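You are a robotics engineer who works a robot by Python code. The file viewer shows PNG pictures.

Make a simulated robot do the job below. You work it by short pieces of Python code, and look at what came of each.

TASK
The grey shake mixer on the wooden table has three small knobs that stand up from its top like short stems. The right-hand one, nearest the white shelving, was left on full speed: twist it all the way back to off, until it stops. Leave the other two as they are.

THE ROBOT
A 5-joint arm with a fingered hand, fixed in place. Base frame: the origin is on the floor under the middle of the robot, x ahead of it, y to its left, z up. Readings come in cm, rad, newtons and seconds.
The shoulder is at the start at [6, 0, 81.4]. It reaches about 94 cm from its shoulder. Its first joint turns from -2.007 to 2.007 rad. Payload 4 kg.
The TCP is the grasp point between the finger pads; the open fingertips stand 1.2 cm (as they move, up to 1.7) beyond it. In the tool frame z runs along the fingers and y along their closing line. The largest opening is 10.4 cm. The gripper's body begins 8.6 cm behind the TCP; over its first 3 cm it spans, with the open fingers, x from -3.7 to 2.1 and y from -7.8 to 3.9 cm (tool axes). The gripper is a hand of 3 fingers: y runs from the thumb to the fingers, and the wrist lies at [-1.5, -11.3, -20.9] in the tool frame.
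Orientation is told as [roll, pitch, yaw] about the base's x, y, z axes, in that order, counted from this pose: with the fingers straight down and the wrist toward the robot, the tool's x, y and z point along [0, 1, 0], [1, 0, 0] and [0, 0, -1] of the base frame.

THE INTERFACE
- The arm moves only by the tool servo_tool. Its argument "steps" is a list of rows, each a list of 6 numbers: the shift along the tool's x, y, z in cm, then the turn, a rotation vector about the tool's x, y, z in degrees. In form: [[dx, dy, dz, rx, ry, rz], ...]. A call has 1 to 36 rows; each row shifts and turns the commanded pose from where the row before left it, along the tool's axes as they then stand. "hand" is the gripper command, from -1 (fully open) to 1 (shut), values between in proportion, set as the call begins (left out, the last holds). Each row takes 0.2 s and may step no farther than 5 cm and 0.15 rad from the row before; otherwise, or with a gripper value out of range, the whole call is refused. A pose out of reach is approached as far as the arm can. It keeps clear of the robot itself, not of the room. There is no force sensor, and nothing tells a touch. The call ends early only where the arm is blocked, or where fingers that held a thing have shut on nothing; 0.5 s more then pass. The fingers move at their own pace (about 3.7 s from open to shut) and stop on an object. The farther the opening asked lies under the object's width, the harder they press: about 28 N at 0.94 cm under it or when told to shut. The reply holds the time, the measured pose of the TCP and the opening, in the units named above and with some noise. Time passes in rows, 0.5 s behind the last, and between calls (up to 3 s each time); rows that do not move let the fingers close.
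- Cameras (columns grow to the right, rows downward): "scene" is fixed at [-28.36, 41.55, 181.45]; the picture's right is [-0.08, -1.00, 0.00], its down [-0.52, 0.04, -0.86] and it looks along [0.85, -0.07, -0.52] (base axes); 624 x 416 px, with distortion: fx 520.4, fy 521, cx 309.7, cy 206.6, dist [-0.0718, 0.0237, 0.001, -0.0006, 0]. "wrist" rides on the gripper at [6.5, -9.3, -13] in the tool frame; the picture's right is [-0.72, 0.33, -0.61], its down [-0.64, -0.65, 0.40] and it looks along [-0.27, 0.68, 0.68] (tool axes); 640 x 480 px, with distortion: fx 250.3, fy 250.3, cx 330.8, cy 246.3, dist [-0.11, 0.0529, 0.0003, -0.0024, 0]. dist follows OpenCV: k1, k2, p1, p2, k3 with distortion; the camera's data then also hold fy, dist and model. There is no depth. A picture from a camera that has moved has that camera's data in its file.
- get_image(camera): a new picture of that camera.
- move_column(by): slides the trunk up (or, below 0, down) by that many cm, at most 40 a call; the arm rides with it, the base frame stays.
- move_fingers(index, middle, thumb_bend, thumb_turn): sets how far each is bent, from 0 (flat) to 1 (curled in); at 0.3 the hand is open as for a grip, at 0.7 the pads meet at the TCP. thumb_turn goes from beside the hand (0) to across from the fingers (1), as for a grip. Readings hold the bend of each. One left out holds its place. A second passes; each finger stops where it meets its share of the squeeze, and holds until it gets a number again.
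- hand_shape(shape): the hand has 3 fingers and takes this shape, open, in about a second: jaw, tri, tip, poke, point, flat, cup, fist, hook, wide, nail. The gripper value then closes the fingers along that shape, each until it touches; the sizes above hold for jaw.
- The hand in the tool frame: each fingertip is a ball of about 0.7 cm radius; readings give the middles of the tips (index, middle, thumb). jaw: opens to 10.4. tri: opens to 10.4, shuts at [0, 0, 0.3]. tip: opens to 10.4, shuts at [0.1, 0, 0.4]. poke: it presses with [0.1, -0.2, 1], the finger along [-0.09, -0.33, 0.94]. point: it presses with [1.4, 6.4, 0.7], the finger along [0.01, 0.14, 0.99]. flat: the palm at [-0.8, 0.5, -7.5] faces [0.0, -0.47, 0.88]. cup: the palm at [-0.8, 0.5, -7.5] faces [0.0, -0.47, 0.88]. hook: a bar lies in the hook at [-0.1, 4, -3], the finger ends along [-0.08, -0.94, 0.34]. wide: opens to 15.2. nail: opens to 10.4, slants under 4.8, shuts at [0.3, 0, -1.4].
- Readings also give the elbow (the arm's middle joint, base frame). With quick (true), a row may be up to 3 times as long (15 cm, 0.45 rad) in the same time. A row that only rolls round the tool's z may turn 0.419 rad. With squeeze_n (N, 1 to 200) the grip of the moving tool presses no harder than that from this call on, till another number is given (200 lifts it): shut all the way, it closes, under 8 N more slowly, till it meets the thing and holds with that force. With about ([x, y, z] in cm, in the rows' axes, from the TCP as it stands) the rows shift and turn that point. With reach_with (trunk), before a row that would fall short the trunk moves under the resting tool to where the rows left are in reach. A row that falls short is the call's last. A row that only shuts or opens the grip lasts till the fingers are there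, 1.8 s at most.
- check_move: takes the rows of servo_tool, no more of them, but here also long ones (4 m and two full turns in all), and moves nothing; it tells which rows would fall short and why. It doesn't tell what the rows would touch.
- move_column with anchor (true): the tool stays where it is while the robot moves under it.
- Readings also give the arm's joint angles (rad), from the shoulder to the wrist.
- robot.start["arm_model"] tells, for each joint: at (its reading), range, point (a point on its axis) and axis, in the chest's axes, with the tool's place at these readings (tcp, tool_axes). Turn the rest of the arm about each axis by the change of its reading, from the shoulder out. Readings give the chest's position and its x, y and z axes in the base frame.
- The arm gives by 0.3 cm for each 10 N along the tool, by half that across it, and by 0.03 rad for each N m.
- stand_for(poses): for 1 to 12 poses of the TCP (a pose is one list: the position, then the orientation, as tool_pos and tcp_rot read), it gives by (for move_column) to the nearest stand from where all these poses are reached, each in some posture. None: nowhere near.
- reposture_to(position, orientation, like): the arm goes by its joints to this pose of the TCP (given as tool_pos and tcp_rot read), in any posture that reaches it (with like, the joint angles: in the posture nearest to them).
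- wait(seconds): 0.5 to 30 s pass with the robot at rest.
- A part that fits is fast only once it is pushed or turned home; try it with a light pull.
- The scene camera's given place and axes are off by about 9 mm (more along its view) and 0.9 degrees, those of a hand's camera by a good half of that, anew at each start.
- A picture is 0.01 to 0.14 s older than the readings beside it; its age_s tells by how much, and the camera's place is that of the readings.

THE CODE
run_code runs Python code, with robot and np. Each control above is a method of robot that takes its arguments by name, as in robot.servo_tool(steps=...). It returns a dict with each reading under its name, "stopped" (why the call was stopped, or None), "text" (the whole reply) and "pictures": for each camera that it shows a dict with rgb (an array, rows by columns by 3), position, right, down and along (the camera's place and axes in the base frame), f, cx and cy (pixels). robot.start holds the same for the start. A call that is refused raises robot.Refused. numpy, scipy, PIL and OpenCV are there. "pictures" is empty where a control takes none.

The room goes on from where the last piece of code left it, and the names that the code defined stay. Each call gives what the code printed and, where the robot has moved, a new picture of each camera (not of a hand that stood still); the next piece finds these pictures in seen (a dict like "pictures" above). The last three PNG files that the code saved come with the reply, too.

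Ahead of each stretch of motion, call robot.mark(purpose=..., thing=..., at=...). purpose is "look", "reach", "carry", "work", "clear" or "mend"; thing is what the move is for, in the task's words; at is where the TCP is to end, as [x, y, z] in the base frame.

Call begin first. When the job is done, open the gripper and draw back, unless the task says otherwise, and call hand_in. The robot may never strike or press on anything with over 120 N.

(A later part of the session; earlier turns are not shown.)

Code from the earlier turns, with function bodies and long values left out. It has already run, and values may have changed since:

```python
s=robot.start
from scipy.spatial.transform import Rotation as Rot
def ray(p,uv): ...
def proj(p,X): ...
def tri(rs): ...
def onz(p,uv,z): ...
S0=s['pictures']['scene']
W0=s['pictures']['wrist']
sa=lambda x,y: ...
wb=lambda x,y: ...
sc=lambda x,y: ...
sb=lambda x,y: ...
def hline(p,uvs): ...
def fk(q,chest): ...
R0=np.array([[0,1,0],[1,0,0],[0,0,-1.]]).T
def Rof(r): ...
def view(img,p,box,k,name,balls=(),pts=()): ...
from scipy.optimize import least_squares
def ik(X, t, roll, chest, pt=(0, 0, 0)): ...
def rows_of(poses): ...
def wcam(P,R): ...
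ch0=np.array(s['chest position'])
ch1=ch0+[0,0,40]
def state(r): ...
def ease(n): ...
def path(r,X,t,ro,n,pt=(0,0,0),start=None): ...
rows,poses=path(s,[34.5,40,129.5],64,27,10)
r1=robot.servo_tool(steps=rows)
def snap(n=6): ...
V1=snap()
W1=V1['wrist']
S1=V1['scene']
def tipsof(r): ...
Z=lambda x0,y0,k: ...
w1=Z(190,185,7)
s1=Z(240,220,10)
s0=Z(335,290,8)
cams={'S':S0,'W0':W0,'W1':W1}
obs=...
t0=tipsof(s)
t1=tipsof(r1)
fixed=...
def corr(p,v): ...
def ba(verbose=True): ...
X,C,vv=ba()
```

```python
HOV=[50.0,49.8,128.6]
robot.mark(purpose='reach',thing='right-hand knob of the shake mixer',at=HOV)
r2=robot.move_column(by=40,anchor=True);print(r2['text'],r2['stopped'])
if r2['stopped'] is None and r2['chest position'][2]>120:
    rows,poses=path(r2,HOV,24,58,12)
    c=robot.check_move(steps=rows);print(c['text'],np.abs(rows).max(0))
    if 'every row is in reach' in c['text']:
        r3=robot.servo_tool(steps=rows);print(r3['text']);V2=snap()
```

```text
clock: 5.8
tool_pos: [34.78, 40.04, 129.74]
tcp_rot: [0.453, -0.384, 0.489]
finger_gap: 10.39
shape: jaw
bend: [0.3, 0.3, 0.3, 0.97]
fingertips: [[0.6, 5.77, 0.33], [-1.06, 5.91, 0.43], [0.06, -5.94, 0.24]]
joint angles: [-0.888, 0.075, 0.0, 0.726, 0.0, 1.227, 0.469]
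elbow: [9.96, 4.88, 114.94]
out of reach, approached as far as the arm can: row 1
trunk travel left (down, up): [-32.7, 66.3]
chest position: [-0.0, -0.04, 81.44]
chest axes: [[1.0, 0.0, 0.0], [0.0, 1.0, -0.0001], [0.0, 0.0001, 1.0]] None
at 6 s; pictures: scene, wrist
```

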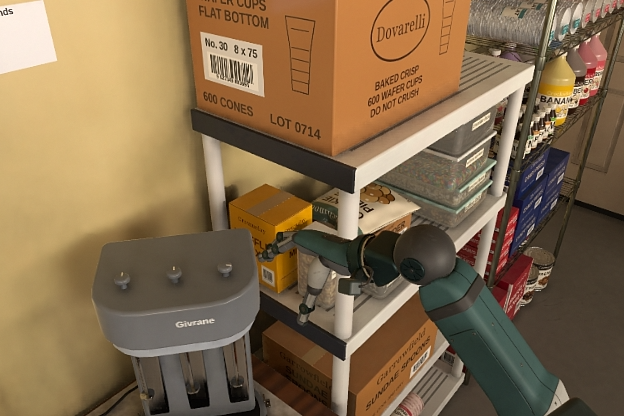

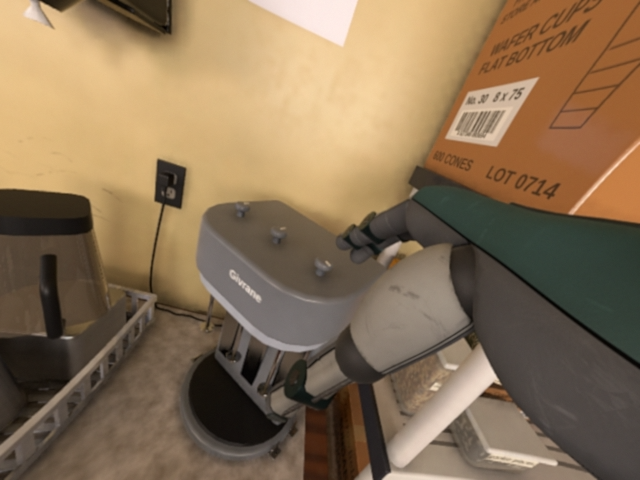

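```python
P,R,t,ro=state(r2)
for dz in (0,1,2,5,10,20,30,35,40): print(dz,ik(P,t,ro,ch0+[0,0,dz])[0])
def pose6(P,R): return [float(x) for x in np.r_[P,Rot.from_matrix(R@R0.T).as_euler('xyz')]]
K=X['hR'];PT=(-.1,-2.0,.5)
pl=[pose6(*ik(np.array(HOV),24,58,ch1)[1:3])]+[pose6(*ik(K,20,ro_,ch1,PT)[1:3]) for ro_ in (58,0,-62)]
print(robot.stand_for(poses=pl)['text'])
print(robot.stand_for(poses=pl+[pose6(P,R)])['text'])
rows,poses=path(dict(r2,**{'chest position':ch1}),HOV,24,58,12)
print(robot.check_move(steps=rows)['text'])
print(robot.check_move(steps=[[0]*6])['text'])
print(robot.check_move(steps=[[float(x) for x in R.T@[0,0,-2]]+[0,0,0]]*20)['text'])
```

```text
0 [-0.889  0.076  0.     0.728  0.     1.223  0.469]
1 [-0.889  0.034  0.     0.821  0.     1.171  0.469]
2 [-0.889 -0.001  0.     0.902  0.     1.125  0.469]
5 [-0.889 -0.082  0.     1.102  0.     1.007  0.469]
10 [-0.889 -0.175  0.     1.36   0.     0.842  0.469]
20 [-0.889 -0.278  0.     1.75   0.     0.555  0.469]
30 [-0.889 -0.296  0.     2.047  0.     0.276  0.469]
35 [-0.889 -0.274  0.     2.17   0.     0.13   0.469]
40 [-0.889 -0.226  0.     2.276  0.    -0.023  0.469]
by: 60.0
by: 60.0
would fall short: row 3, 4, 5, 6, 7, 8, 9, 10, 11, 12 (row 3: the arm is stretched; short by 1.8 cm and 0.087 rad; the last pose is in reach with the trunk moved by 40.0 cm; with reach_with the robot looks for a place from which the rows are in reach)
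fingertips at the last pose, as now bent (base frame): [[55.2, 50.4, 126.4], [55.0, 48.8, 125.7], [44.3, 50.1, 130.7]]
every row is in reach
fingertips at the last pose, as now bent (base frame): [[39.1, 43.2, 131.9], [40.1, 42.1, 131.2], [29.8, 37.7, 127.4]]
every row is in reach
fingertips at the last pose, as now bent (base frame): [[39.0, 43.3, 91.9], [40.1, 42.2, 91.1], [29.8, 37.7, 87.3]]
at 6 s; pictures: scene, wrist
```

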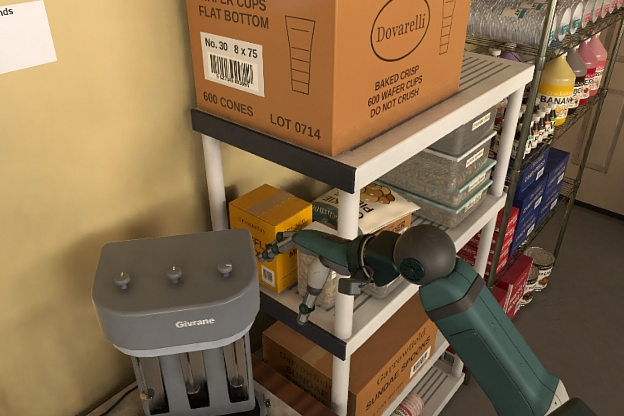

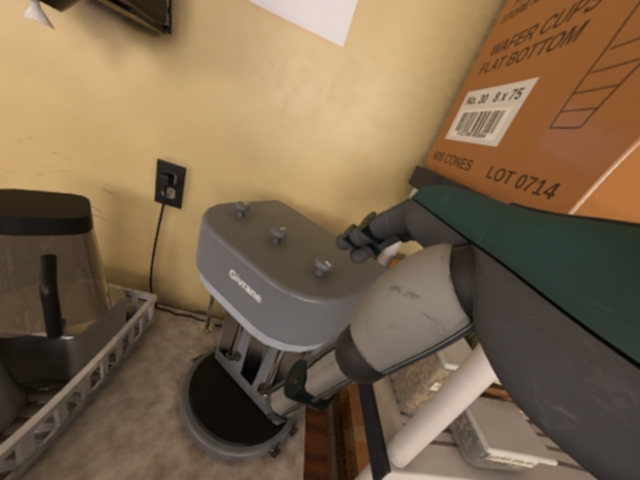

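```python
r2=robot.move_column(by=18,anchor=True);print(r2['text'],r2['stopped'])
```

```text
clock: 8.9
tool_pos: [34.67, 39.98, 129.7]
tcp_rot: [0.454, -0.383, 0.488]
finger_gap: 10.39
shape: jaw
bend: [0.3, 0.3, 0.3, 0.97]
fingertips: [[0.6, 5.77, 0.33], [-1.06, 5.91, 0.43], [0.06, -5.94, 0.24]]
joint angles: [-0.888, -0.265, 0.0, 1.679, 0.0, 0.613, 0.469]
elbow: [2.59, -4.07, 132.93]
trunk travel left (down, up): [-50.7, 48.3]
chest position: [0.01, -0.04, 99.22]
chest axes: [[1.0, 0.0, 0.0], [0.0, 1.0, -0.0001], [0.0, 0.0001, 1.0]] None
at 9 s; pictures: scene, wrist
```

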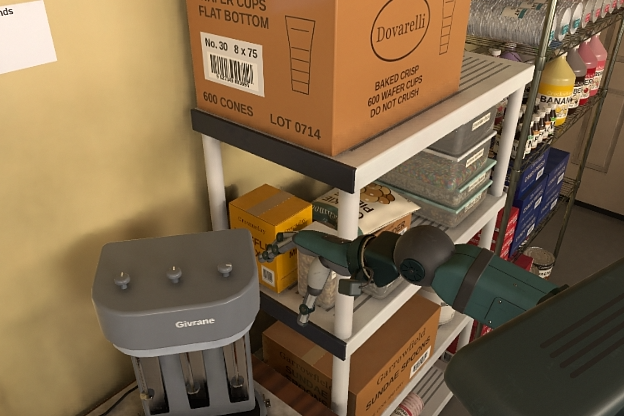

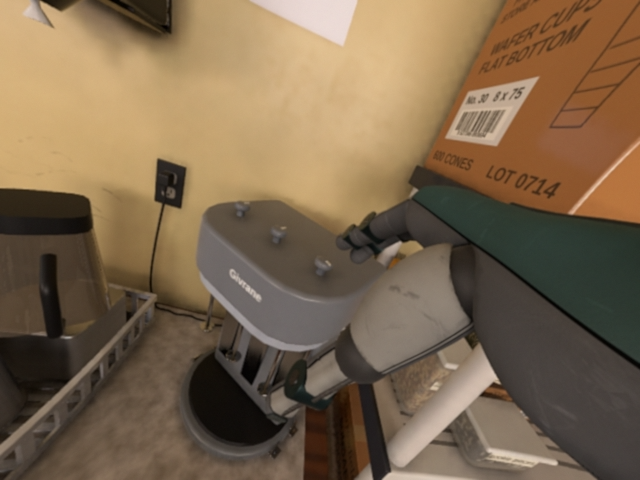

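```python
rows,poses=path(r2,[41.2,44.2,129.3],48,41,6)
c=robot.check_move(steps=rows);print(c['text'],np.abs(rows).max(0))
assert 'every row is in reach' in c['text']
r3=robot.servo_tool(steps=rows);print(r3['text'])
r4=robot.move_column(by=38,anchor=True);print(r4['text'],r4['stopped'])
V2=snap();W2=V2['wrist'];S2=V2['scene']
u=proj(corr(W2,vv[6:12]),[X[n] for n in ('hL','hM','hR','G','e')]);print(u)
```

```text
every row is in reach
fingertips at the last pose, as now bent (base frame): [[46.5, 46.6, 129.6], [47.1, 45.3, 128.7], [35.5, 42.8, 128.9]] [0.159 1.678 0.636 2.727 0.225 4.382]
clock: 11.3
tool_pos: [41.08, 44.38, 129.41]
tcp_rot: [0.511, -0.043, 0.287]
finger_gap: 10.39
shape: jaw
bend: [0.3, 0.3, 0.3, 0.97]
fingertips: [[0.6, 5.77, 0.33], [-1.06, 5.91, 0.43], [0.06, -5.94, 0.24]]
joint angles: [-0.84, 0.103, 0.0, 1.178, 0.0, 1.023, 0.719]
elbow: [10.98, 5.37, 132.59]
joints allow a turn about the tool's z of: [0.0, 0.0]
trunk travel left (down, up): [-50.7, 48.3]
chest position: [0.01, -0.04, 99.21]
chest axes: [[1.0, 0.0, 0.0], [0.0, 1.0, -0.0001], [0.0, 0.0001, 1.0]]
clock: 17.3
tool_pos: [41.02, 44.4, 129.38]
tcp_rot: [0.511, -0.043, 0.287]
finger_gap: 10.39
shape: jaw
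bend: [0.3, 0.3, 0.3, 0.97]
fingertips: [[0.6, 5.77, 0.33], [-1.06, 5.91, 0.43], [0.06, -5.94, 0.24]]
joint angles: [-0.84, 0.269, 0.0, 2.098, 0.0, -0.061, 0.717]
elbow: [14.25, 9.36, 169.33]
trunk travel left (down, up): [-88.7, 10.3]
chest position: [-0.06, 0.05, 137.25]
chest axes: [[1.0, 0.0, -0.0001], [0.0, 1.0, -0.0002], [0.0001, 0.0002, 1.0]] None
[[195.145 193.857]
 [248.994 223.924]
 [312.34  260.759]
 [206.632 292.867]
 [245.354 320.485]]
at 17 s; pictures: scene, wrist
```

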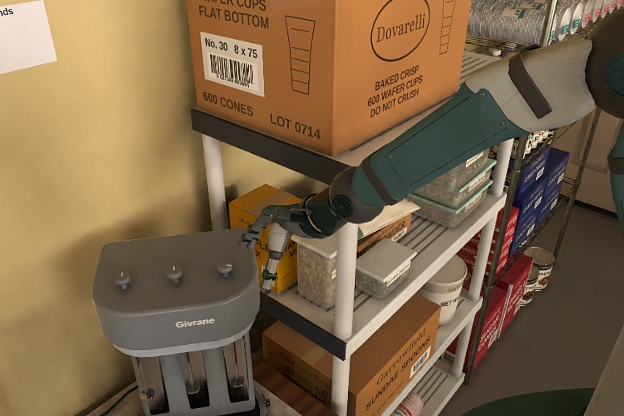

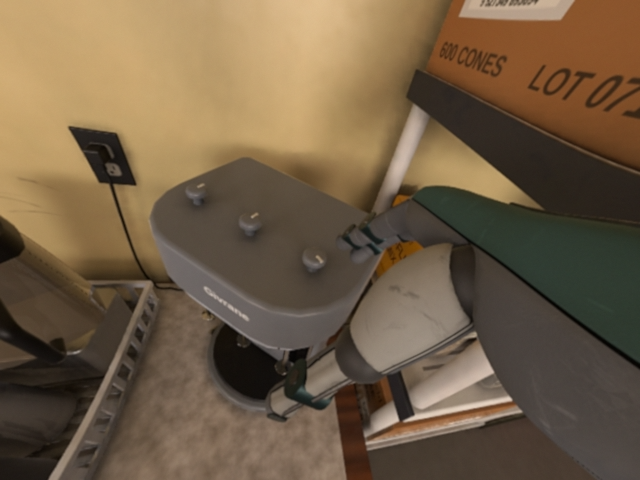

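```python
HOV=[50.2,49.7,128.2]
robot.mark(purpose='reach',thing='right-hand knob of the shake mixer',at=HOV)
rows,poses=path(r4,HOV,18,58,8)
c=robot.check_move(steps=rows);print(c['text'],np.abs(rows).max(0))
assert 'every row is in reach' in c['text']
r5=robot.servo_tool(steps=rows);print(r5['text'])
V3=snap();W3=V3['wrist'];S3=V3['scene']
u=proj(corr(W3,vv[6:12]),[X[n] for n in ('hL','hM','hR','G','e')]);print(u)
view(W2['rgb'],W2,(170,170,370,335),7,'a.png')
view(W3['rgb'],W3,(140,190,390,330),6,'b.png')
view(S3['rgb'],S3,(195,195,295,295),10,'c.png')
```

```text
every row is in reach
fingertips at the last pose, as now bent (base frame): [[55.5, 50.0, 125.5], [55.3, 48.4, 124.9], [45.0, 50.1, 130.6]] [0.76  1.597 0.299 3.027 1.265 4.758]
clock: 20.2
tool_pos: [50.36, 49.67, 127.99]
tcp_rot: [0.296, 0.456, -0.068]
finger_gap: 10.39
shape: jaw
bend: [0.3, 0.3, 0.3, 0.97]
fingertips: [[0.6, 5.77, 0.33], [-1.06, 5.91, 0.43], [0.06, -5.94, 0.24]]
joint angles: [-0.785, 0.73, 0.0, 1.215, 0.0, 0.883, 1.011]
elbow: [23.86, 18.13, 160.19]
joints allow a turn about the tool's z of: [0.0, 0.0]
trunk travel left (down, up): [-88.7, 10.3]
chest position: [-0.06, 0.06, 137.24]
chest axes: [[1.0, 0.0, -0.0001], [0.0, 1.0, -0.0003], [0.0001, 0.0003, 1.0]]
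[[ 86.493 245.415]
 [197.305 282.467]
 [301.926 319.284]
 [183.973 363.07 ]
 [242.415 382.314]]
at 20 s; pictures: scene, wrist, a.png, b.png, c.png
```

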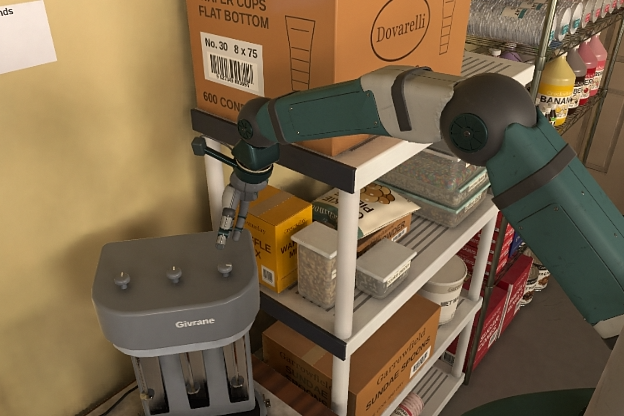

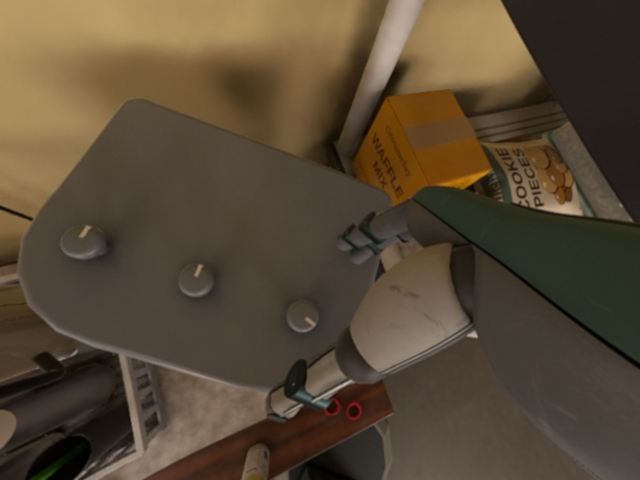

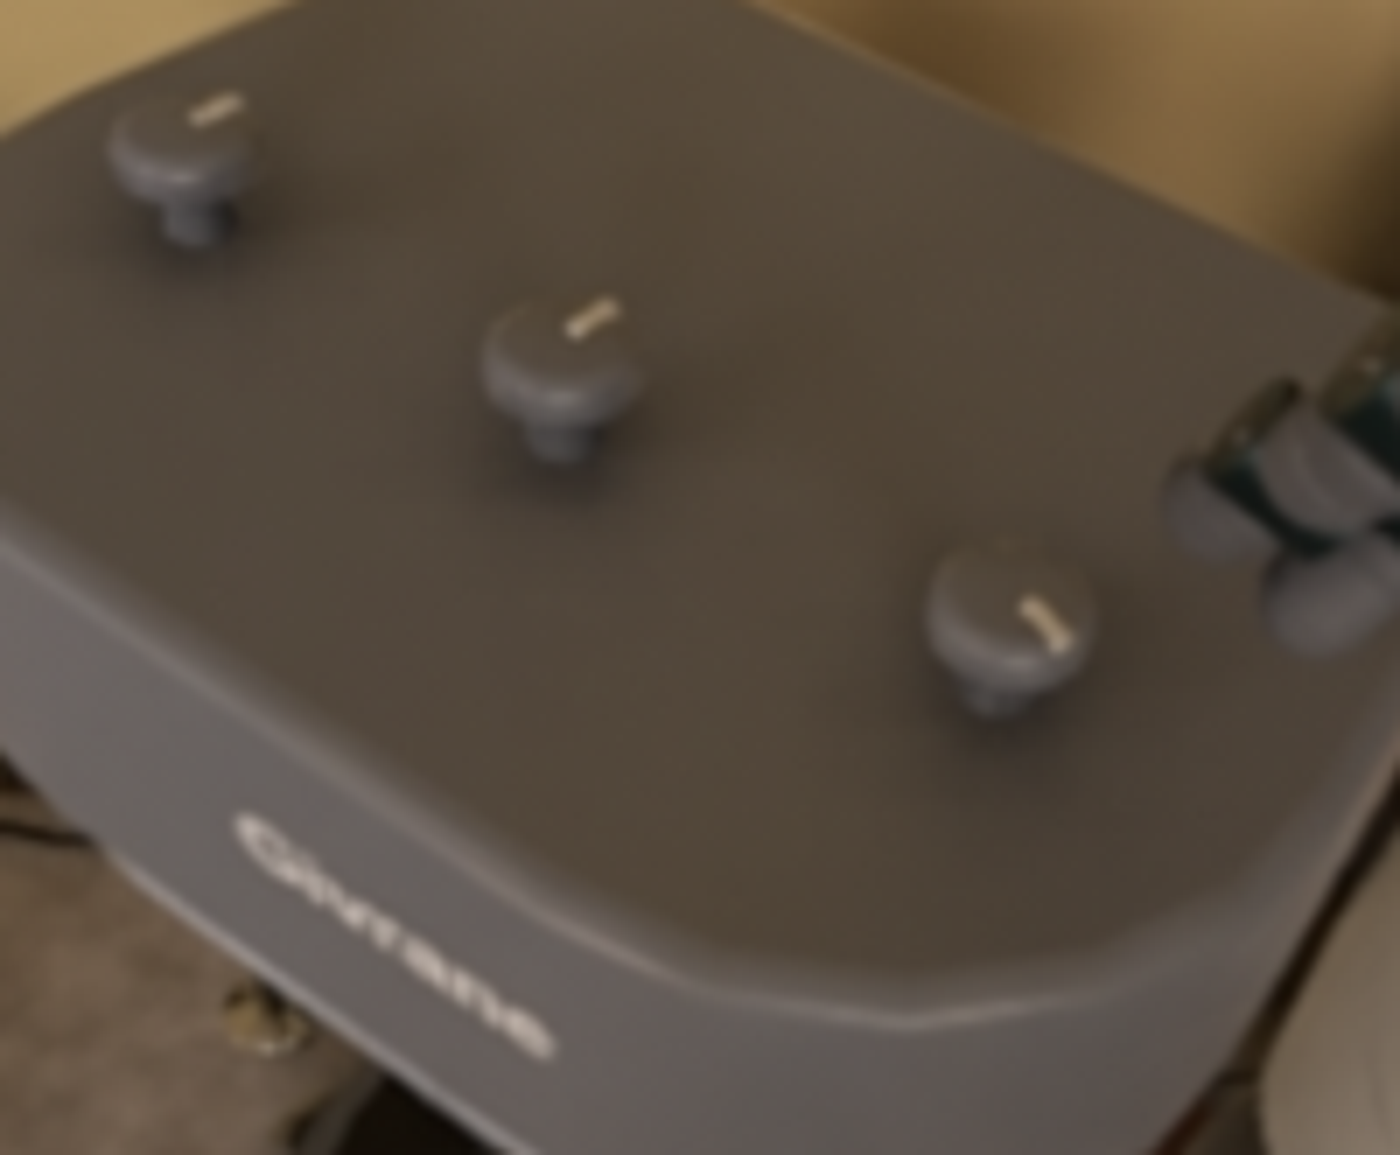

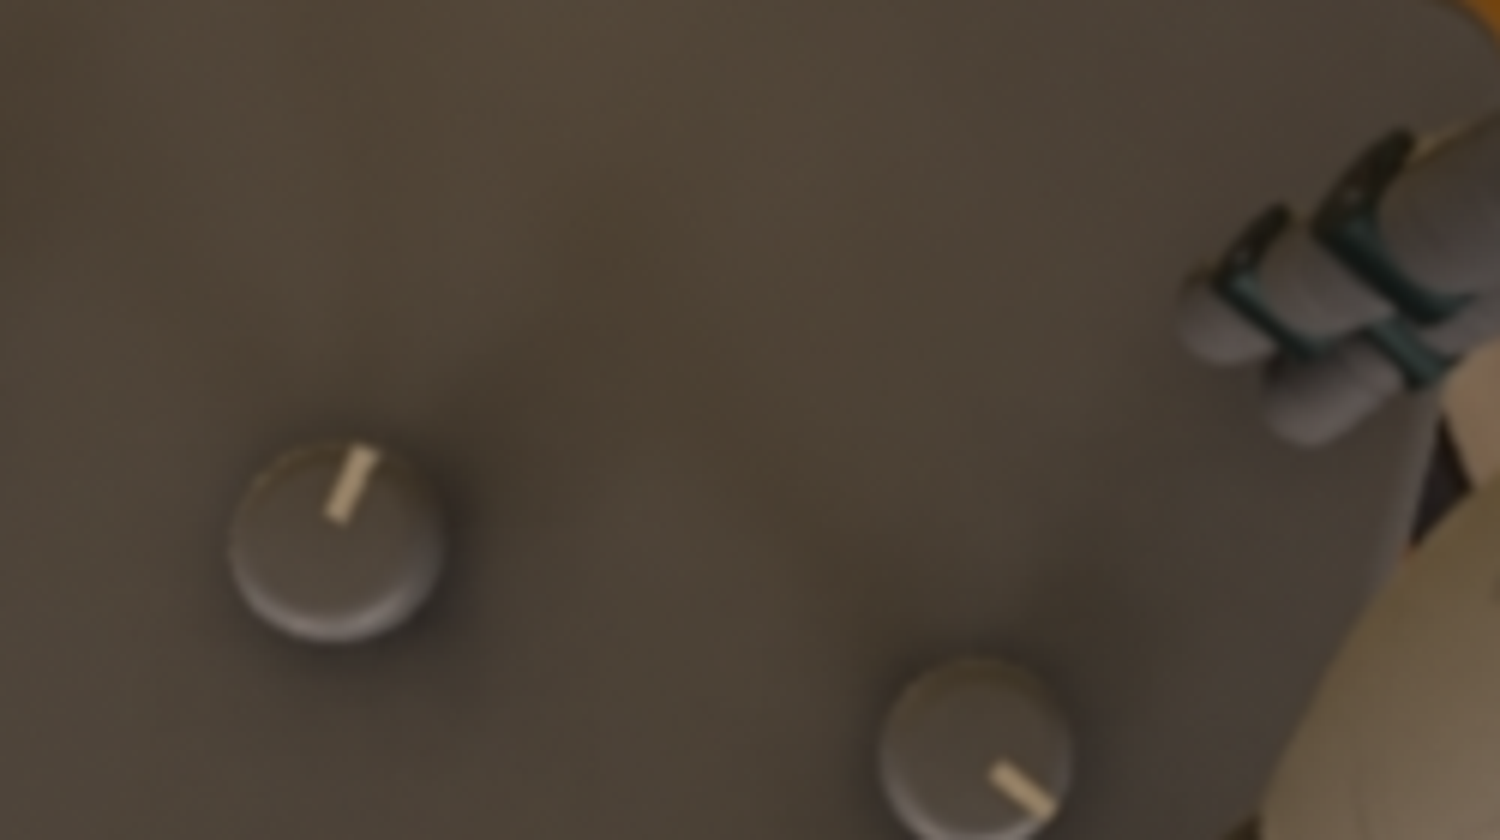

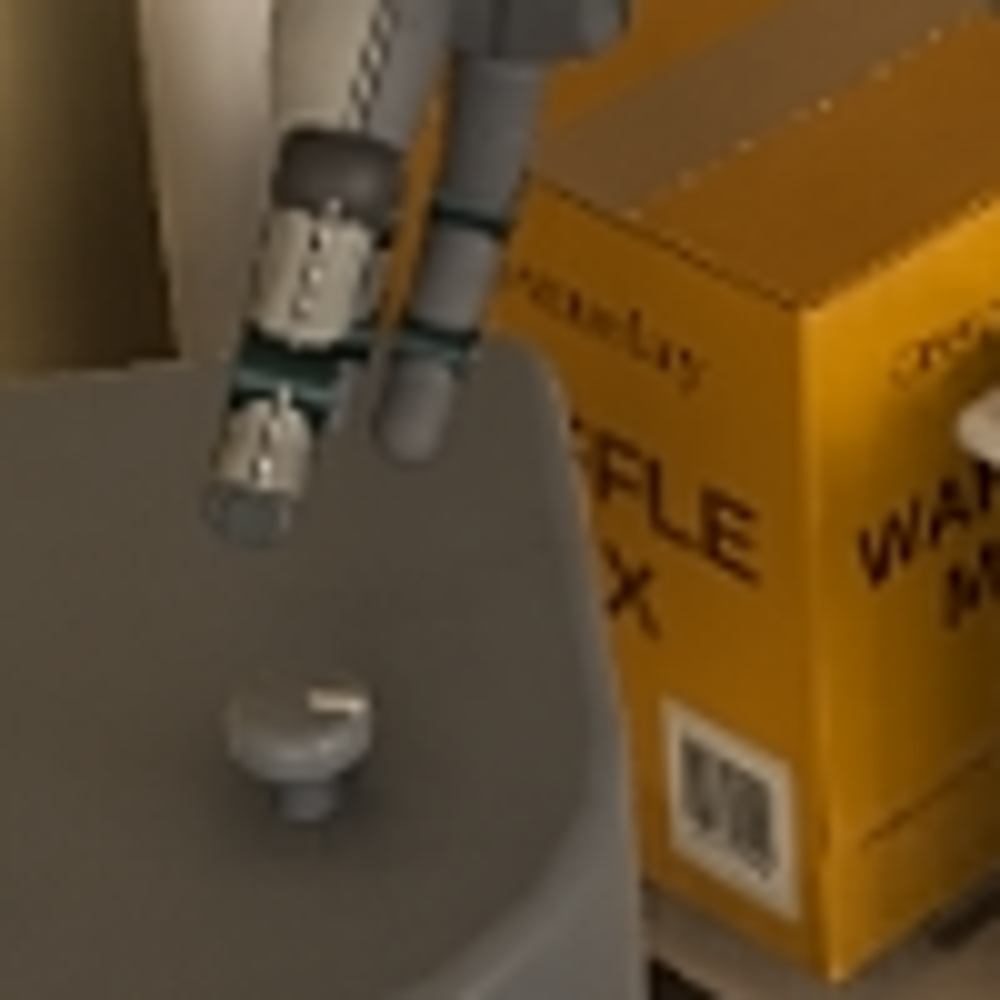

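```python
w2=Z(170,170,7);w3=Z(140,190,6);s3=Z(195,195,10)
cams.update(W2=W2,W3=W3)
def cen(p,uv,r=9):
    u,v=int(round(uv[0])),int(round(uv[1]));a=p['rgb'][v-r:v+r+1,u-r:u+r+1,0].astype(float)
    w=np.clip(a-(np.median(a)+.4*(a.max()-np.median(a))),0,None);yy,xx=np.mgrid[v-r:v+r+1,u-r:u+r+1]
    return (float((w*xx).sum()/w.sum()),float((w*yy).sum()/w.sum()))
print(cen(W3,(85,231)),cen(W3,w3(352,485)),w3(352,485),cen(W3,w3(1023,790)),w3(1023,790))
obs+=[('W2','mL',w2(217,109),.4),('W2','mM',w2(593,318),.4),('W2','mR',w2(1046,624),.4),('W2','hL',w2(183,148),.6),('W2','hM',w2(563,360),.6),('W2','hR',w2(1011,616),.6),('W2','G',w2(266,845),.7),('W2','e',w2(527,1035),.7),
('W3','mL',cen(W3,(85,231)),.5),('W3','mM',w3(352,485),.4),('W3','mR',w3(1023,790),.4),('W3','hM',w3(337,541),.5),('W3','hR',w3(976,755),.6),('W3','hL',(83,242),1.2)]
t3=tipsof(r5)
fixed+=[('S',t3[1],s3(412,425),.6),('S',t3[2],s3(250,500),.7)]
X,C,vv=ba()
for n,a,b in [('M',(335,522),(368,447)),('R',(995,768),(1051,812))]:
    A=onz(C['W3'],w3(*a),X['m'+n][2]);B=onz(C['W3'],w3(*b),X['m'+n][2]);print(n,A,B,np.degrees(np.arctan2(*(B-A)[[1,0]])))
print('dia',np.linalg.norm(onz(C['W3'],w3(880,755),X['hR'][2])-onz(C['W3'],w3(1073,755),X['hR'][2])))
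print('base',tri([ray(C['S'],sc(1210,253)),ray(C['W1'],w1(910,622)),ray(C['W2'],w2(995,690))]),tri([ray(C['S'],sc(703,315)),ray(C['W1'],w1(606,399)),ray(C['W2'],w2(560,442))]))
print('row',np.degrees(np.arctan2(*(X['hL']-X['hR'])[[1,0]])))
K=X['hR']
def ring(c,r,z,n=24): return [np.array([c[0]+r*np.cos(a),c[1]+r*np.sin(a),z]) for a in np.linspace(0,2*np.pi,n)]
pts=ring(K,1.35,K[2]+.5)+ring(K,1.35,K[2]-.5)+ring(K,.6,K[2]-1.9,12)
view(W1['rgb'],C['W1'],(305,248,345,288),20,'a.png',pts=pts)
view(S3['rgb'],C['S'],(205,250,245,290),20,'b.png',pts=pts)
```

```text
(84.3441088898341, 231.17928541046365) (197.92156591506435, 270.10928205837604) (198.16666666666666, 270.3333333333333) (309.5154937735303, 322.444540978859) (310.0, 321.16666666666663)
cost 52.24455725785949 73 max 2.0440564726654955 57
[ 0.875 -0.538  2.453 -0.211 -0.219 -0.016  0.08  -0.13   1.085  0.501
  0.085 -0.385] [0.299 0.324 0.324 0.218 0.201 0.224 0.067 0.096 0.125 0.193 0.142 0.216]
G [ 40.621  58.22  117.242] [0.113 0.12  0.134]
c1 [ 83.523  54.778 156.461] [0.699 0.249 0.193]
c2 [ 71.292  42.015 156.492] [0.48  0.181 0.163]
c3 [ 72.305  42.318 146.087] [0.593 0.168 0.191]
c4 [ 83.122  54.583 146.223] [0.791 0.24  0.245]
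e [ 41.163  52.467 117.33 ] [0.112 0.101 0.134]
hL [ 46.902  68.21  122.745] [0.132 0.128 0.129]
hM [ 48.012  59.262 122.743] [0.099 0.081 0.107]
hR [ 49.094  50.314 122.624] [0.09  0.061 0.097]
mL [ 47.68   68.268 123.3  ] [0.123 0.108 0.118]
mM [ 48.736  59.323 123.253] [0.098 0.075 0.1  ]
mR [ 48.929  49.577 123.226] [0.083 0.054 0.084]
pp [ 69.32   79.117 155.446] [0.517 0.312 0.203]
M [ 48.222  59.257 123.253] [ 49.263  59.396 123.253] 7.594117964633187
R [ 49.039  50.042 123.226] [ 48.824  49.101 123.226] -102.87970559815697
dia 2.6736373258051347
base (array([ 49.032,  50.266, 120.959]), [0.05, 0.04, 0.02]) (array([ 47.979,  59.27 , 120.931]), [0.07, 0.1, 0.03])
row 96.98361785685886
at 20 s; pictures: a.png, b.png
```

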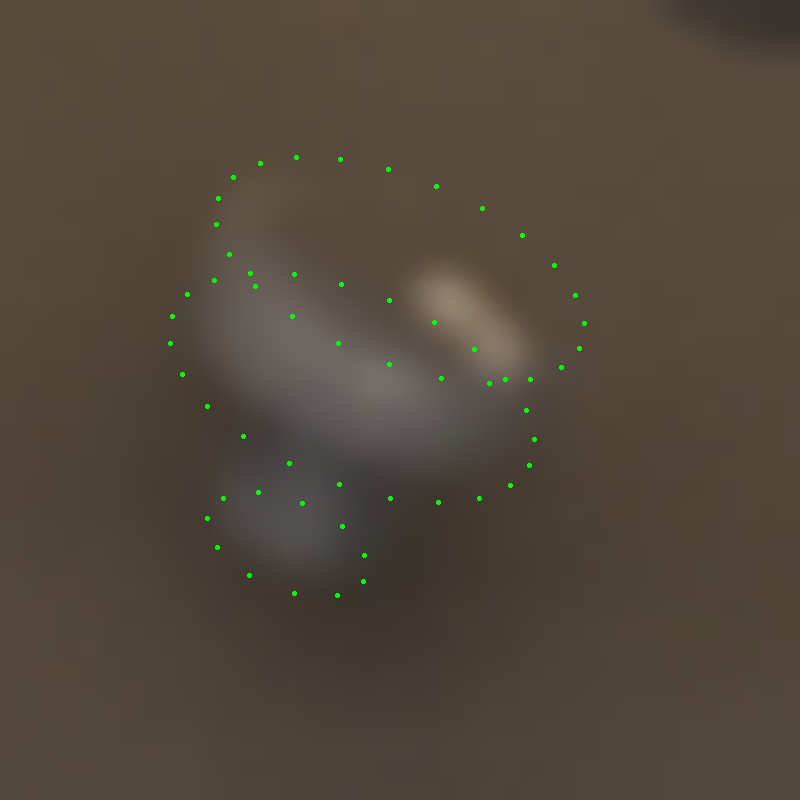

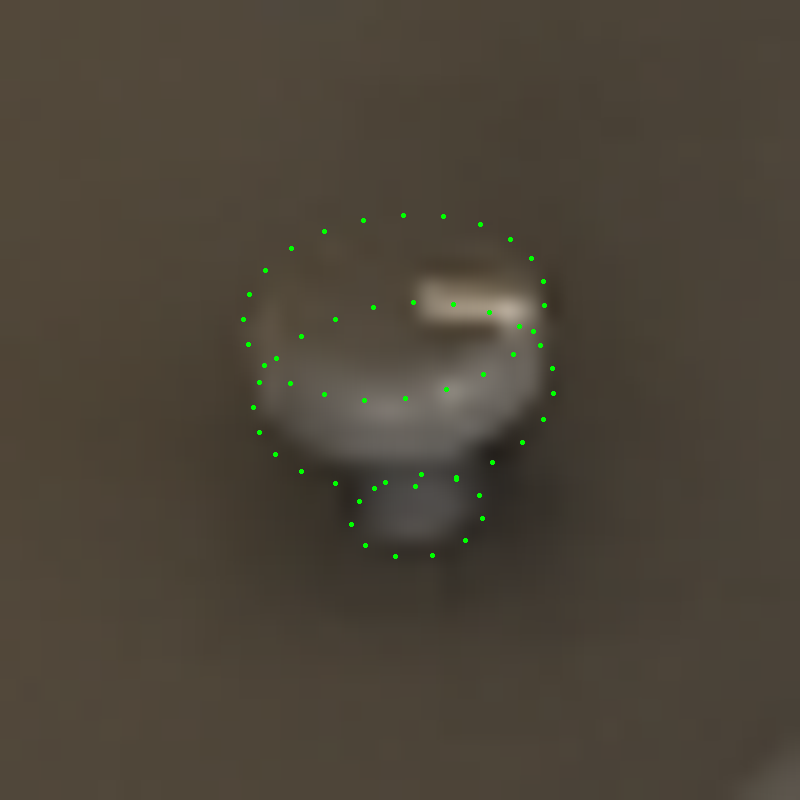

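```python
K=np.array([49.08,50.30,122.72])
robot.mark(purpose='reach',thing='right-hand knob of the shake mixer',at=[50.9,49.9,122.3])
r6=robot.move_fingers(index=.72,middle=.72,thumb_bend=.36);print(r6['text'])
V4=snap();W4=corr(V4['wrist'],vv[6:12]);S4=corr(V4['scene'],vv[:6])
view(W4['rgb'],W4,(260,220,420,420),6,'a.png',[(t,.7) for t in tipsof(r6)],[K])
view(S4['rgb'],S4,(195,195,275,295),10,'b.png',[(t,.7) for t in tipsof(r6)],[K])
```

```text
clock: 21.4
tool_pos: [50.35, 49.66, 128.0]
tcp_rot: [0.296, 0.456, -0.068]
finger_gap: 4.18
shape: fingers
bend: [0.71, 0.68, 0.38, 0.97]
fingertips: [[0.59, 0.51, 0.19], [-1.14, 1.06, 0.31], [0.18, -5.22, 0.29]]
joint angles: [-0.785, 0.728, 0.0, 1.215, 0.0, 0.883, 1.011]
elbow: [23.86, 18.13, 160.19]
trunk travel left (down, up): [-88.7, 10.3]
chest position: [-0.07, 0.05, 137.24]
chest axes: [[1.0, 0.0, 0.0], [0.0, 1.0, -0.0002], [0.0, 0.0002, 1.0]]
at 21 s; pictures: scene, wrist, a.png, b.png
```

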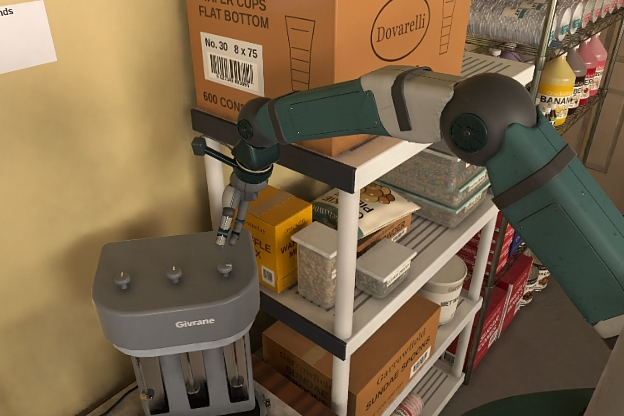

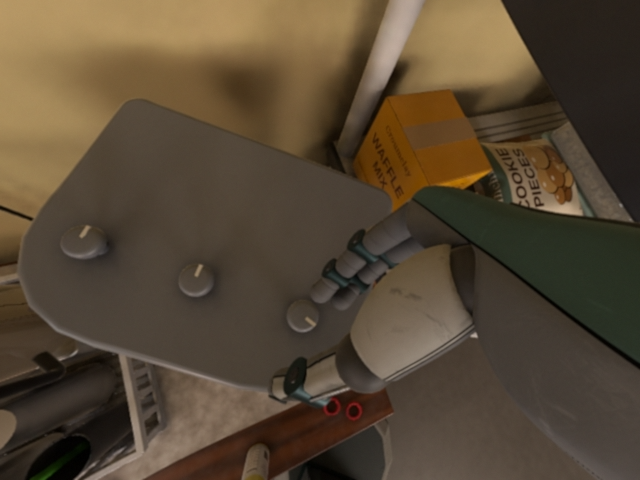

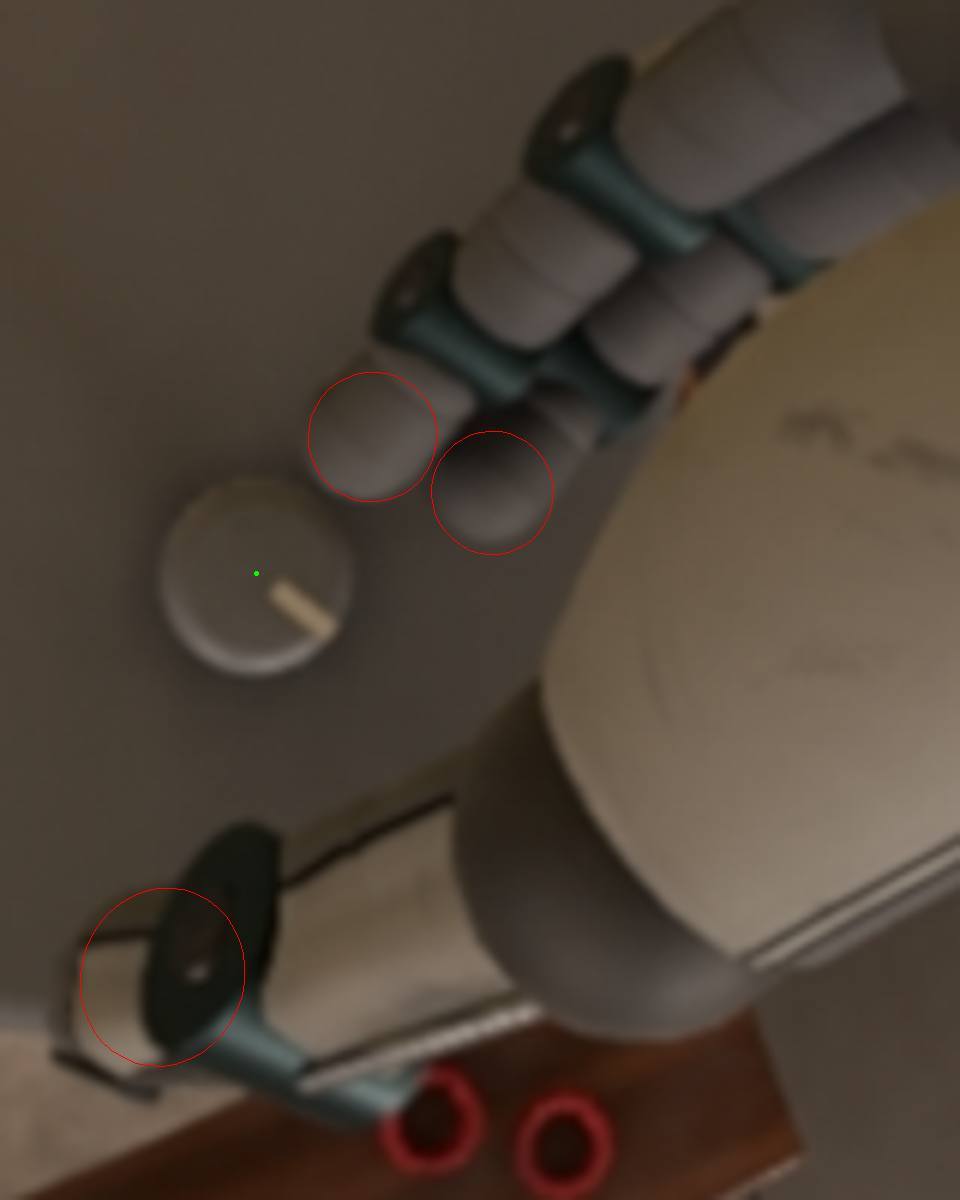

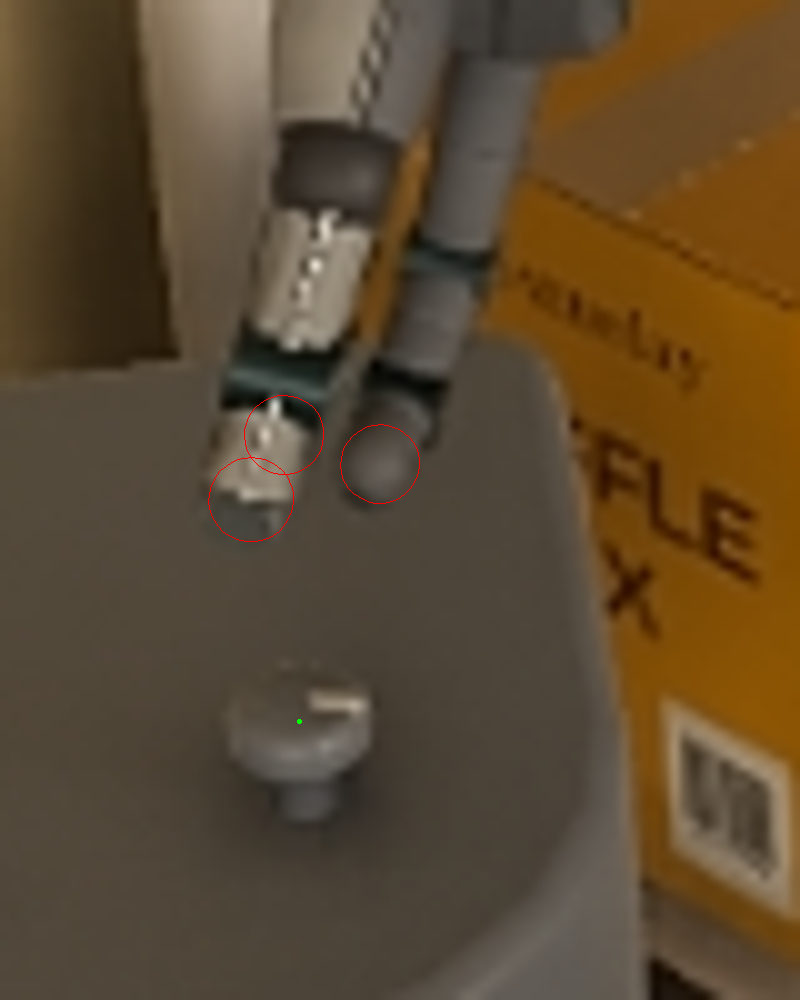

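```python
r7=robot.wait(seconds=.5);print(r7['text'])
```

```text
clock: 21.9
tool_pos: [50.35, 49.66, 128.0]
tcp_rot: [0.296, 0.456, -0.068]
finger_gap: 3.94
shape: fingers
bend: [0.72, 0.72, 0.39, 0.98]
fingertips: [[0.55, 0.24, 0.14], [-1.11, 0.29, -0.04], [0.18, -5.22, 0.29]]
joint angles: [-0.785, 0.73, 0.0, 1.215, 0.0, 0.883, 1.011]
elbow: [23.86, 18.13, 160.19]
trunk travel left (down, up): [-88.7, 10.3]
chest position: [-0.07, 0.05, 137.24]
chest axes: [[1.0, 0.0, 0.0], [0.0, 1.0, -0.0002], [0.0, 0.0002, 1.0]]
at 22 s; pictures: scene, wrist
```

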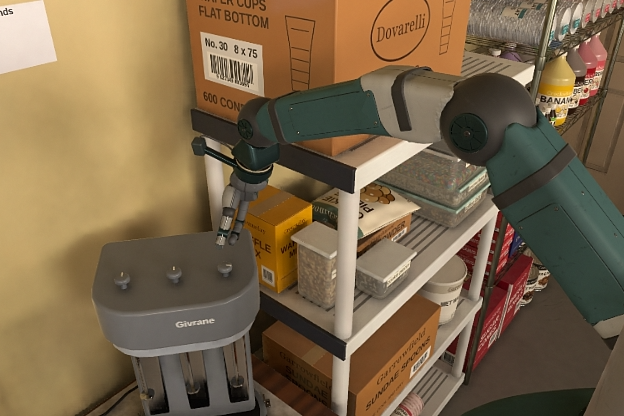

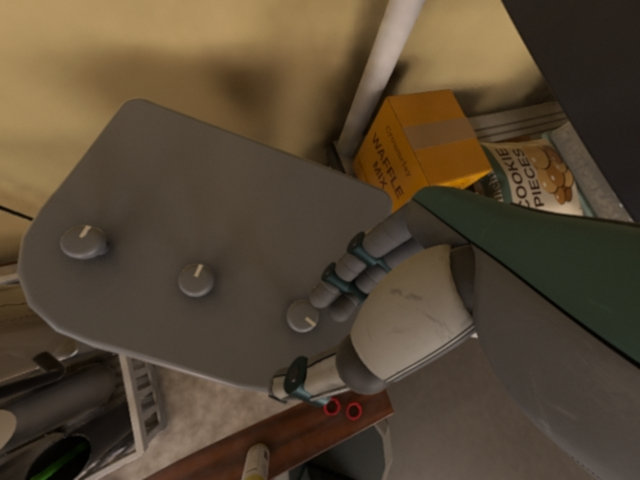

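```python
def tray(p,uv,r):
    o,d=ray(p,uv);R=Rof(r);return R.T@(o-r['tool_pos']),R.T@d
for n,a,b,c in [('DIP',(243,457),(250,352),(1243,257)),('PIP',(390,405),(337,298),(1355,195))]:
    print(n,tri([tray(C['S'],s0(*a),s),tray(C['S'],s1(*b),r1),tray(C['W3'],w3(*c),r5)]))
print('MCP',tri([tray(C['S'],s0(660,265),s),tray(C['S'],s1(560,205),r1)]))
w4=Z(260,220,6)
for n,c,xs in [('DIP',(405,295),(1.3,1.45,1.6)),('PIP',(568,130),(1.6,1.75,1.9))]:
    o,d=tray(W4,w4(*c),r6);print(n,[o+d*(x-o[0])/d[0] for x in xs])
V5=snap();W5=corr(V5['wrist'],vv[6:12])
view(W5['rgb'],W5,(300,225,390,320),10,'a.png',[(t,.7) for t in tipsof(r7)],[K])
```

```text
DIP (array([ 1.371,  5.138, -1.191]), [0.03, 0.0, 0.04])
PIP (array([ 1.618,  4.271, -3.551]), [0.08, 0.11, 0.04])
MCP (array([ 0.995,  2.711, -7.473]), [0.09, 0.09])
DIP [array([ 1.3  ,  1.702, -0.562]), array([ 1.45 ,  1.397, -0.911]), array([ 1.6  ,  1.092, -1.26 ])]
PIP [array([ 1.6  ,  2.514, -3.173]), array([ 1.75 ,  2.164, -3.462]), array([ 1.9  ,  1.815, -3.751])]
at 22 s; pictures: a.png
```

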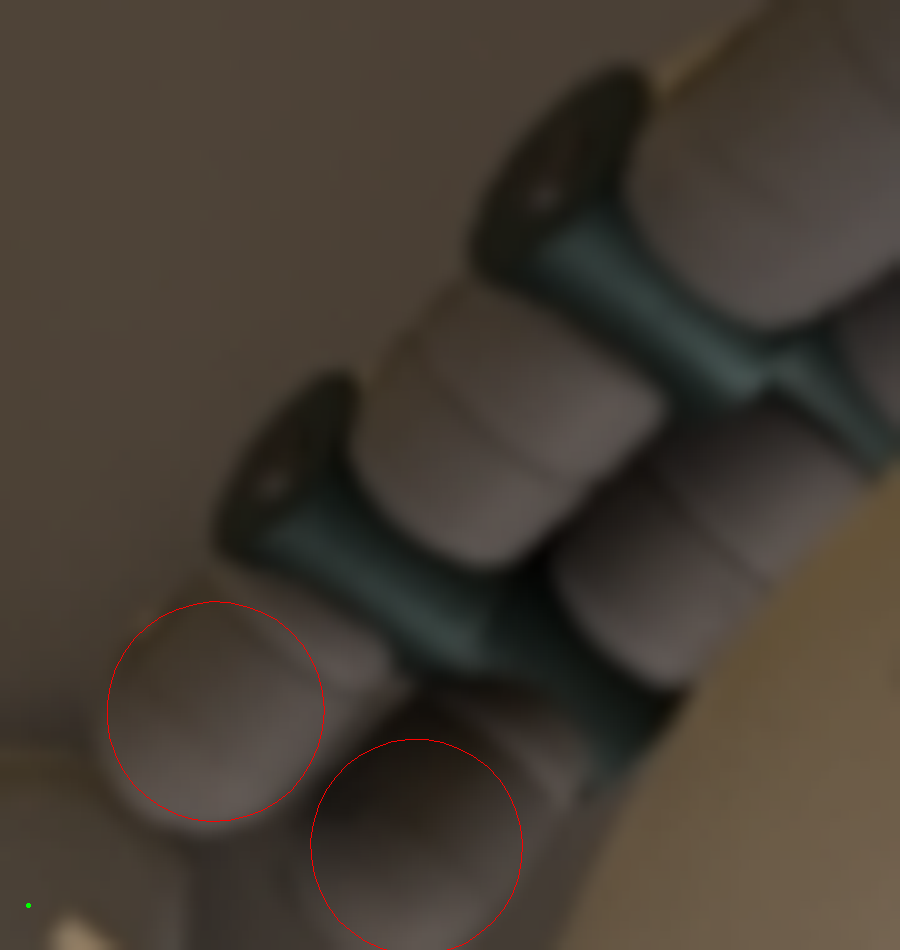

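```python
r8=robot.move_fingers(index=.755,middle=.74,thumb_bend=.37);print(r8['text'])
ch=np.array(r8['chest position'])
def rimgap(c): return np.hypot(np.hypot(*(c-K)[:2])-.97,max(abs(c[2]-K[2])-.07,0))-1.05
def grip_pose(ft,t,ro,h,gap):
    ft=np.array(ft);pt=np.array([-.1,-2.2,0]);Xp=K.copy()
    for it in range(3):
        q,P,R,e=ik(Xp,t,ro,ch,pt)
        def f(d):
            c=P+d+ft[:2]@R.T;return [rimgap(c[0])-gap,rimgap(c[1])-gap,c[:,2].mean()-K[2]-h]
        Xp=Xp+least_squares(f,np.zeros(3)).x
    q,P,R,e=ik(Xp,t,ro,ch,pt);assert e<1e-3
    return q,P,R
from scipy.optimize import brentq
for t in (18,23):
  for ro in (66,45,20,0,-20,-45,-68):
    q,P,R=grip_pose(r8['fingertips'],t,ro,-.25,0)
    c=P+np.array(r8['fingertips'])[:2]@R.T
    yt=brentq(lambda y:min(rimgap(P+R@[.25,y,z]) for z in np.linspace(.35,-1.5,15)),-6,-3.2)
    print(t,ro,'knob in tool',R.T@(K-P),'h',c[:,2]-K[2],'thumb',round(yt,2),round((P+R@[.25,yt,.35]-K)[2],2),'az',[round(np.degrees(np.arctan2(*(x-K)[[1,0]]))) for x in (c[0],c[1],2*K-(P+R@[.25,yt,.35]))],q[3].round(2))
```

```text
clock: 22.7
tool_pos: [50.35, 49.66, 128.0]
tcp_rot: [0.296, 0.456, -0.068]
finger_gap: 3.23
shape: fingers
bend: [0.75, 0.74, 0.42, 0.98]
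fingertips: [[0.54, -0.38, -0.4], [-0.97, -0.08, -0.33], [0.29, -5.1, 0.36]]
joint angles: [-0.785, 0.73, 0.0, 1.215, 0.0, 0.883, 1.011]
elbow: [23.86, 18.13, 160.19]
trunk travel left (down, up): [-88.7, 10.3]
chest position: [-0.06, 0.05, 137.24]
chest axes: [[1.0, 0.0, 0.0], [0.0, 1.0, -0.0002], [0.0, 0.0002, 1.0]]
18 66 knob in tool [-0.588 -1.952  0.183] h [ 0.063 -0.563] thumb -3.61 0.88 az [15, -27, -42] 1.25
18 45 knob in tool [-0.585 -1.995  0.052] h [ 0.006 -0.506] thumb -3.75 0.62 az [37, -6, -21] 1.14
18 20 knob in tool [-0.577 -2.022 -0.021] h [-0.086 -0.414] thumb -3.82 0.35 az [62, 18, 4] 1.03
18 0 knob in tool [-0.566 -2.027 -0.011] h [-0.168 -0.332] thumb -3.85 0.25 az [82, 37, 25] 0.98
18 -20 knob in tool [-0.551 -2.018  0.057] h [-0.246 -0.254] thumb -3.85 0.27 az [101, 56, 45] 0.98
18 -45 knob in tool [-0.526 -1.977  0.211] h [-0.324 -0.176] thumb -3.82 0.44 az [126, 81, 68] 1.04
18 -68 knob in tool [-0.497 -1.906  0.401] h [-0.365 -0.135] thumb -3.7 0.69 az [150, 105, 87] 1.15
23 66 knob in tool [-0.615 -1.975  0.059] h [ 0.113 -0.613] thumb -3.65 0.78 az [17, -24, -40] 1.35
23 45 knob in tool [-0.606 -2.017 -0.102] h [ 0.04 -0.54] thumb -3.78 0.42 az [39, -4, -20] 1.26
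23 20 knob in tool [-0.59  -2.042 -0.185] h [-0.076 -0.424] thumb -3.85 0.07 az [63, 19, 5] 1.16
23 0 knob in tool [-0.577 -2.05  -0.169] h [-0.18 -0.32] thumb -3.88 -0.06 az [82, 37, 25] 1.12
23 -20 knob in tool [-0.559 -2.044 -0.084] h [-0.278 -0.222] thumb -3.89 -0.04 az [101, 56, 45] 1.12
23 -45 knob in tool [-0.529 -2.004  0.11 ] h [-0.377 -0.123] thumb -3.86 0.19 az [125, 80, 69] 1.17
23 -68 knob in tool [-0.494 -1.922  0.352] h [-0.429 -0.071] thumb -3.76 0.54 az [148, 104, 88] 1.27
at 23 s; pictures: scene, wrist
```

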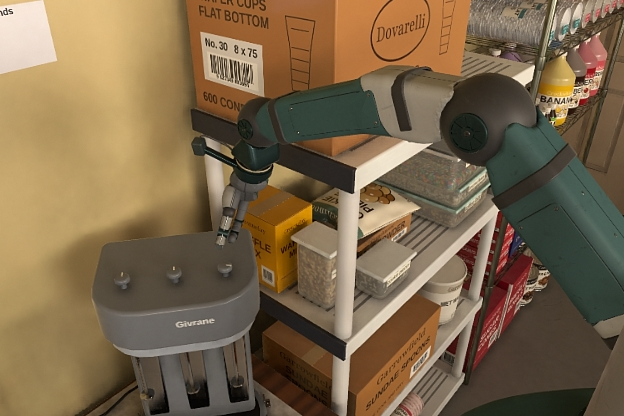

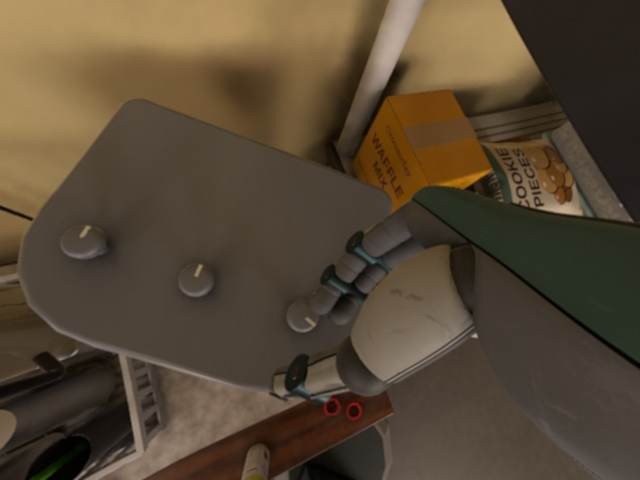

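```python
FT=[[.54,-.42,-.44],[-.85,-.42,-.63]]
q,Pg,Rg=grip_pose(FT,23,60,-.15,0);print(Pg,Rg.T@(K-Pg))
out=Rg[:,1]*[1,1,0];out/=np.linalg.norm(out)
Ppre=Pg+out*.35+[0,0,.5]
P,R,t,ro=state(r8);poses=[(P,R)]
for u in ease(6):
    w=min(1,u*1.4);Xp=P+(Ppre-P)*[w,w,u]
    _,Pi,Ri,e=ik(Xp,t+(23-t)*w,ro+(60-ro)*w,ch);poses.append((Pi,Ri))
    c=Pi+np.array(r8['fingertips'])@Ri.T;print([round(rimgap(x),2) for x in c],c[:,2])
rows=rows_of(poses)
assert 'every row is in reach' in robot.check_move(steps=rows)['text']
robot.mark(purpose='reach',thing='right-hand knob of the shake mixer',at=[float(x) for x in Pg])
r9=robot.servo_tool(steps=rows,squeeze_n=12);print(r9['text'],Ppre,state(r9)[2:])
def look(r):
    V=snap();W=corr(V['wrist'],vv[6:12]);S=corr(V['scene'],vv[:6])
    view(W['rgb'],W,(265,270,385,400),8,'a.png',[(t,.7) for t in tipsof(r)],[K]+ring(K,1.32,K[2]))
    view(S['rgb'],S,(195,235,260,295),14,'b.png',[(t,.7) for t in tipsof(r)],[K])
    print('gaps',[round(rimgap(x),2) for x in tipsof(r)],'h',tipsof(r)[:,2]-K[2],'knob in tool',Rof(r).T@(K-r['tool_pos']))
    return W,S
W6,S6=look(r9)
```

```text
[ 51.18   50.345 121.999] [-0.245 -2.205  0.087]
[np.float64(4.33), np.float64(3.83), np.float64(6.03)] [128.156 127.554 129.491]
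[np.float64(3.37), np.float64(2.86), np.float64(4.95)] [127.161 126.534 128.44 ]
[np.float64(2.25), np.float64(1.74), np.float64(3.61)] [125.918 125.259 127.128]
[np.float64(1.31), np.float64(0.88), np.float64(2.3)] [124.674 123.984 125.82 ]
[np.float64(0.62), np.float64(0.48), np.float64(1.44)] [123.674 122.984 124.82 ]
[np.float64(0.42), np.float64(0.47), np.float64(1.05)] [123.174 122.484 124.32 ]
clock: 24.4
tool_pos: [51.62, 50.44, 122.57]
tcp_rot: [0.377, 0.411, -0.074]
finger_gap: 3.14
shape: fingers
bend: [0.75, 0.74, 0.42, 0.98]
fingertips: [[0.54, -0.38, -0.4], [-0.97, -0.08, -0.33], [0.2, -4.95, 0.32]]
joint angles: [-0.78, 0.777, 0.0, 1.316, 0.0, 0.649, 1.047]
elbow: [24.92, 18.48, 158.92]
joints allow a turn about the tool's z of: [0.0, 0.0]
trunk travel left (down, up): [-88.7, 10.3]
chest position: [-0.07, 0.04, 137.24]
chest axes: [[1.0, 0.0, 0.0], [0.0, 1.0, -0.0002], [0.0, 0.0002, 1.0]] [ 51.529  50.32  122.499] (np.float64(22.904651534445442), np.float64(59.98868115019719))
gaps [np.float64(0.54), np.float64(0.51), np.float64(0.93)] h [ 0.525 -0.164  1.622] knob in tool [-0.625 -2.373  0.689]
at 24 s; pictures: scene, wrist, a.png, b.png
```

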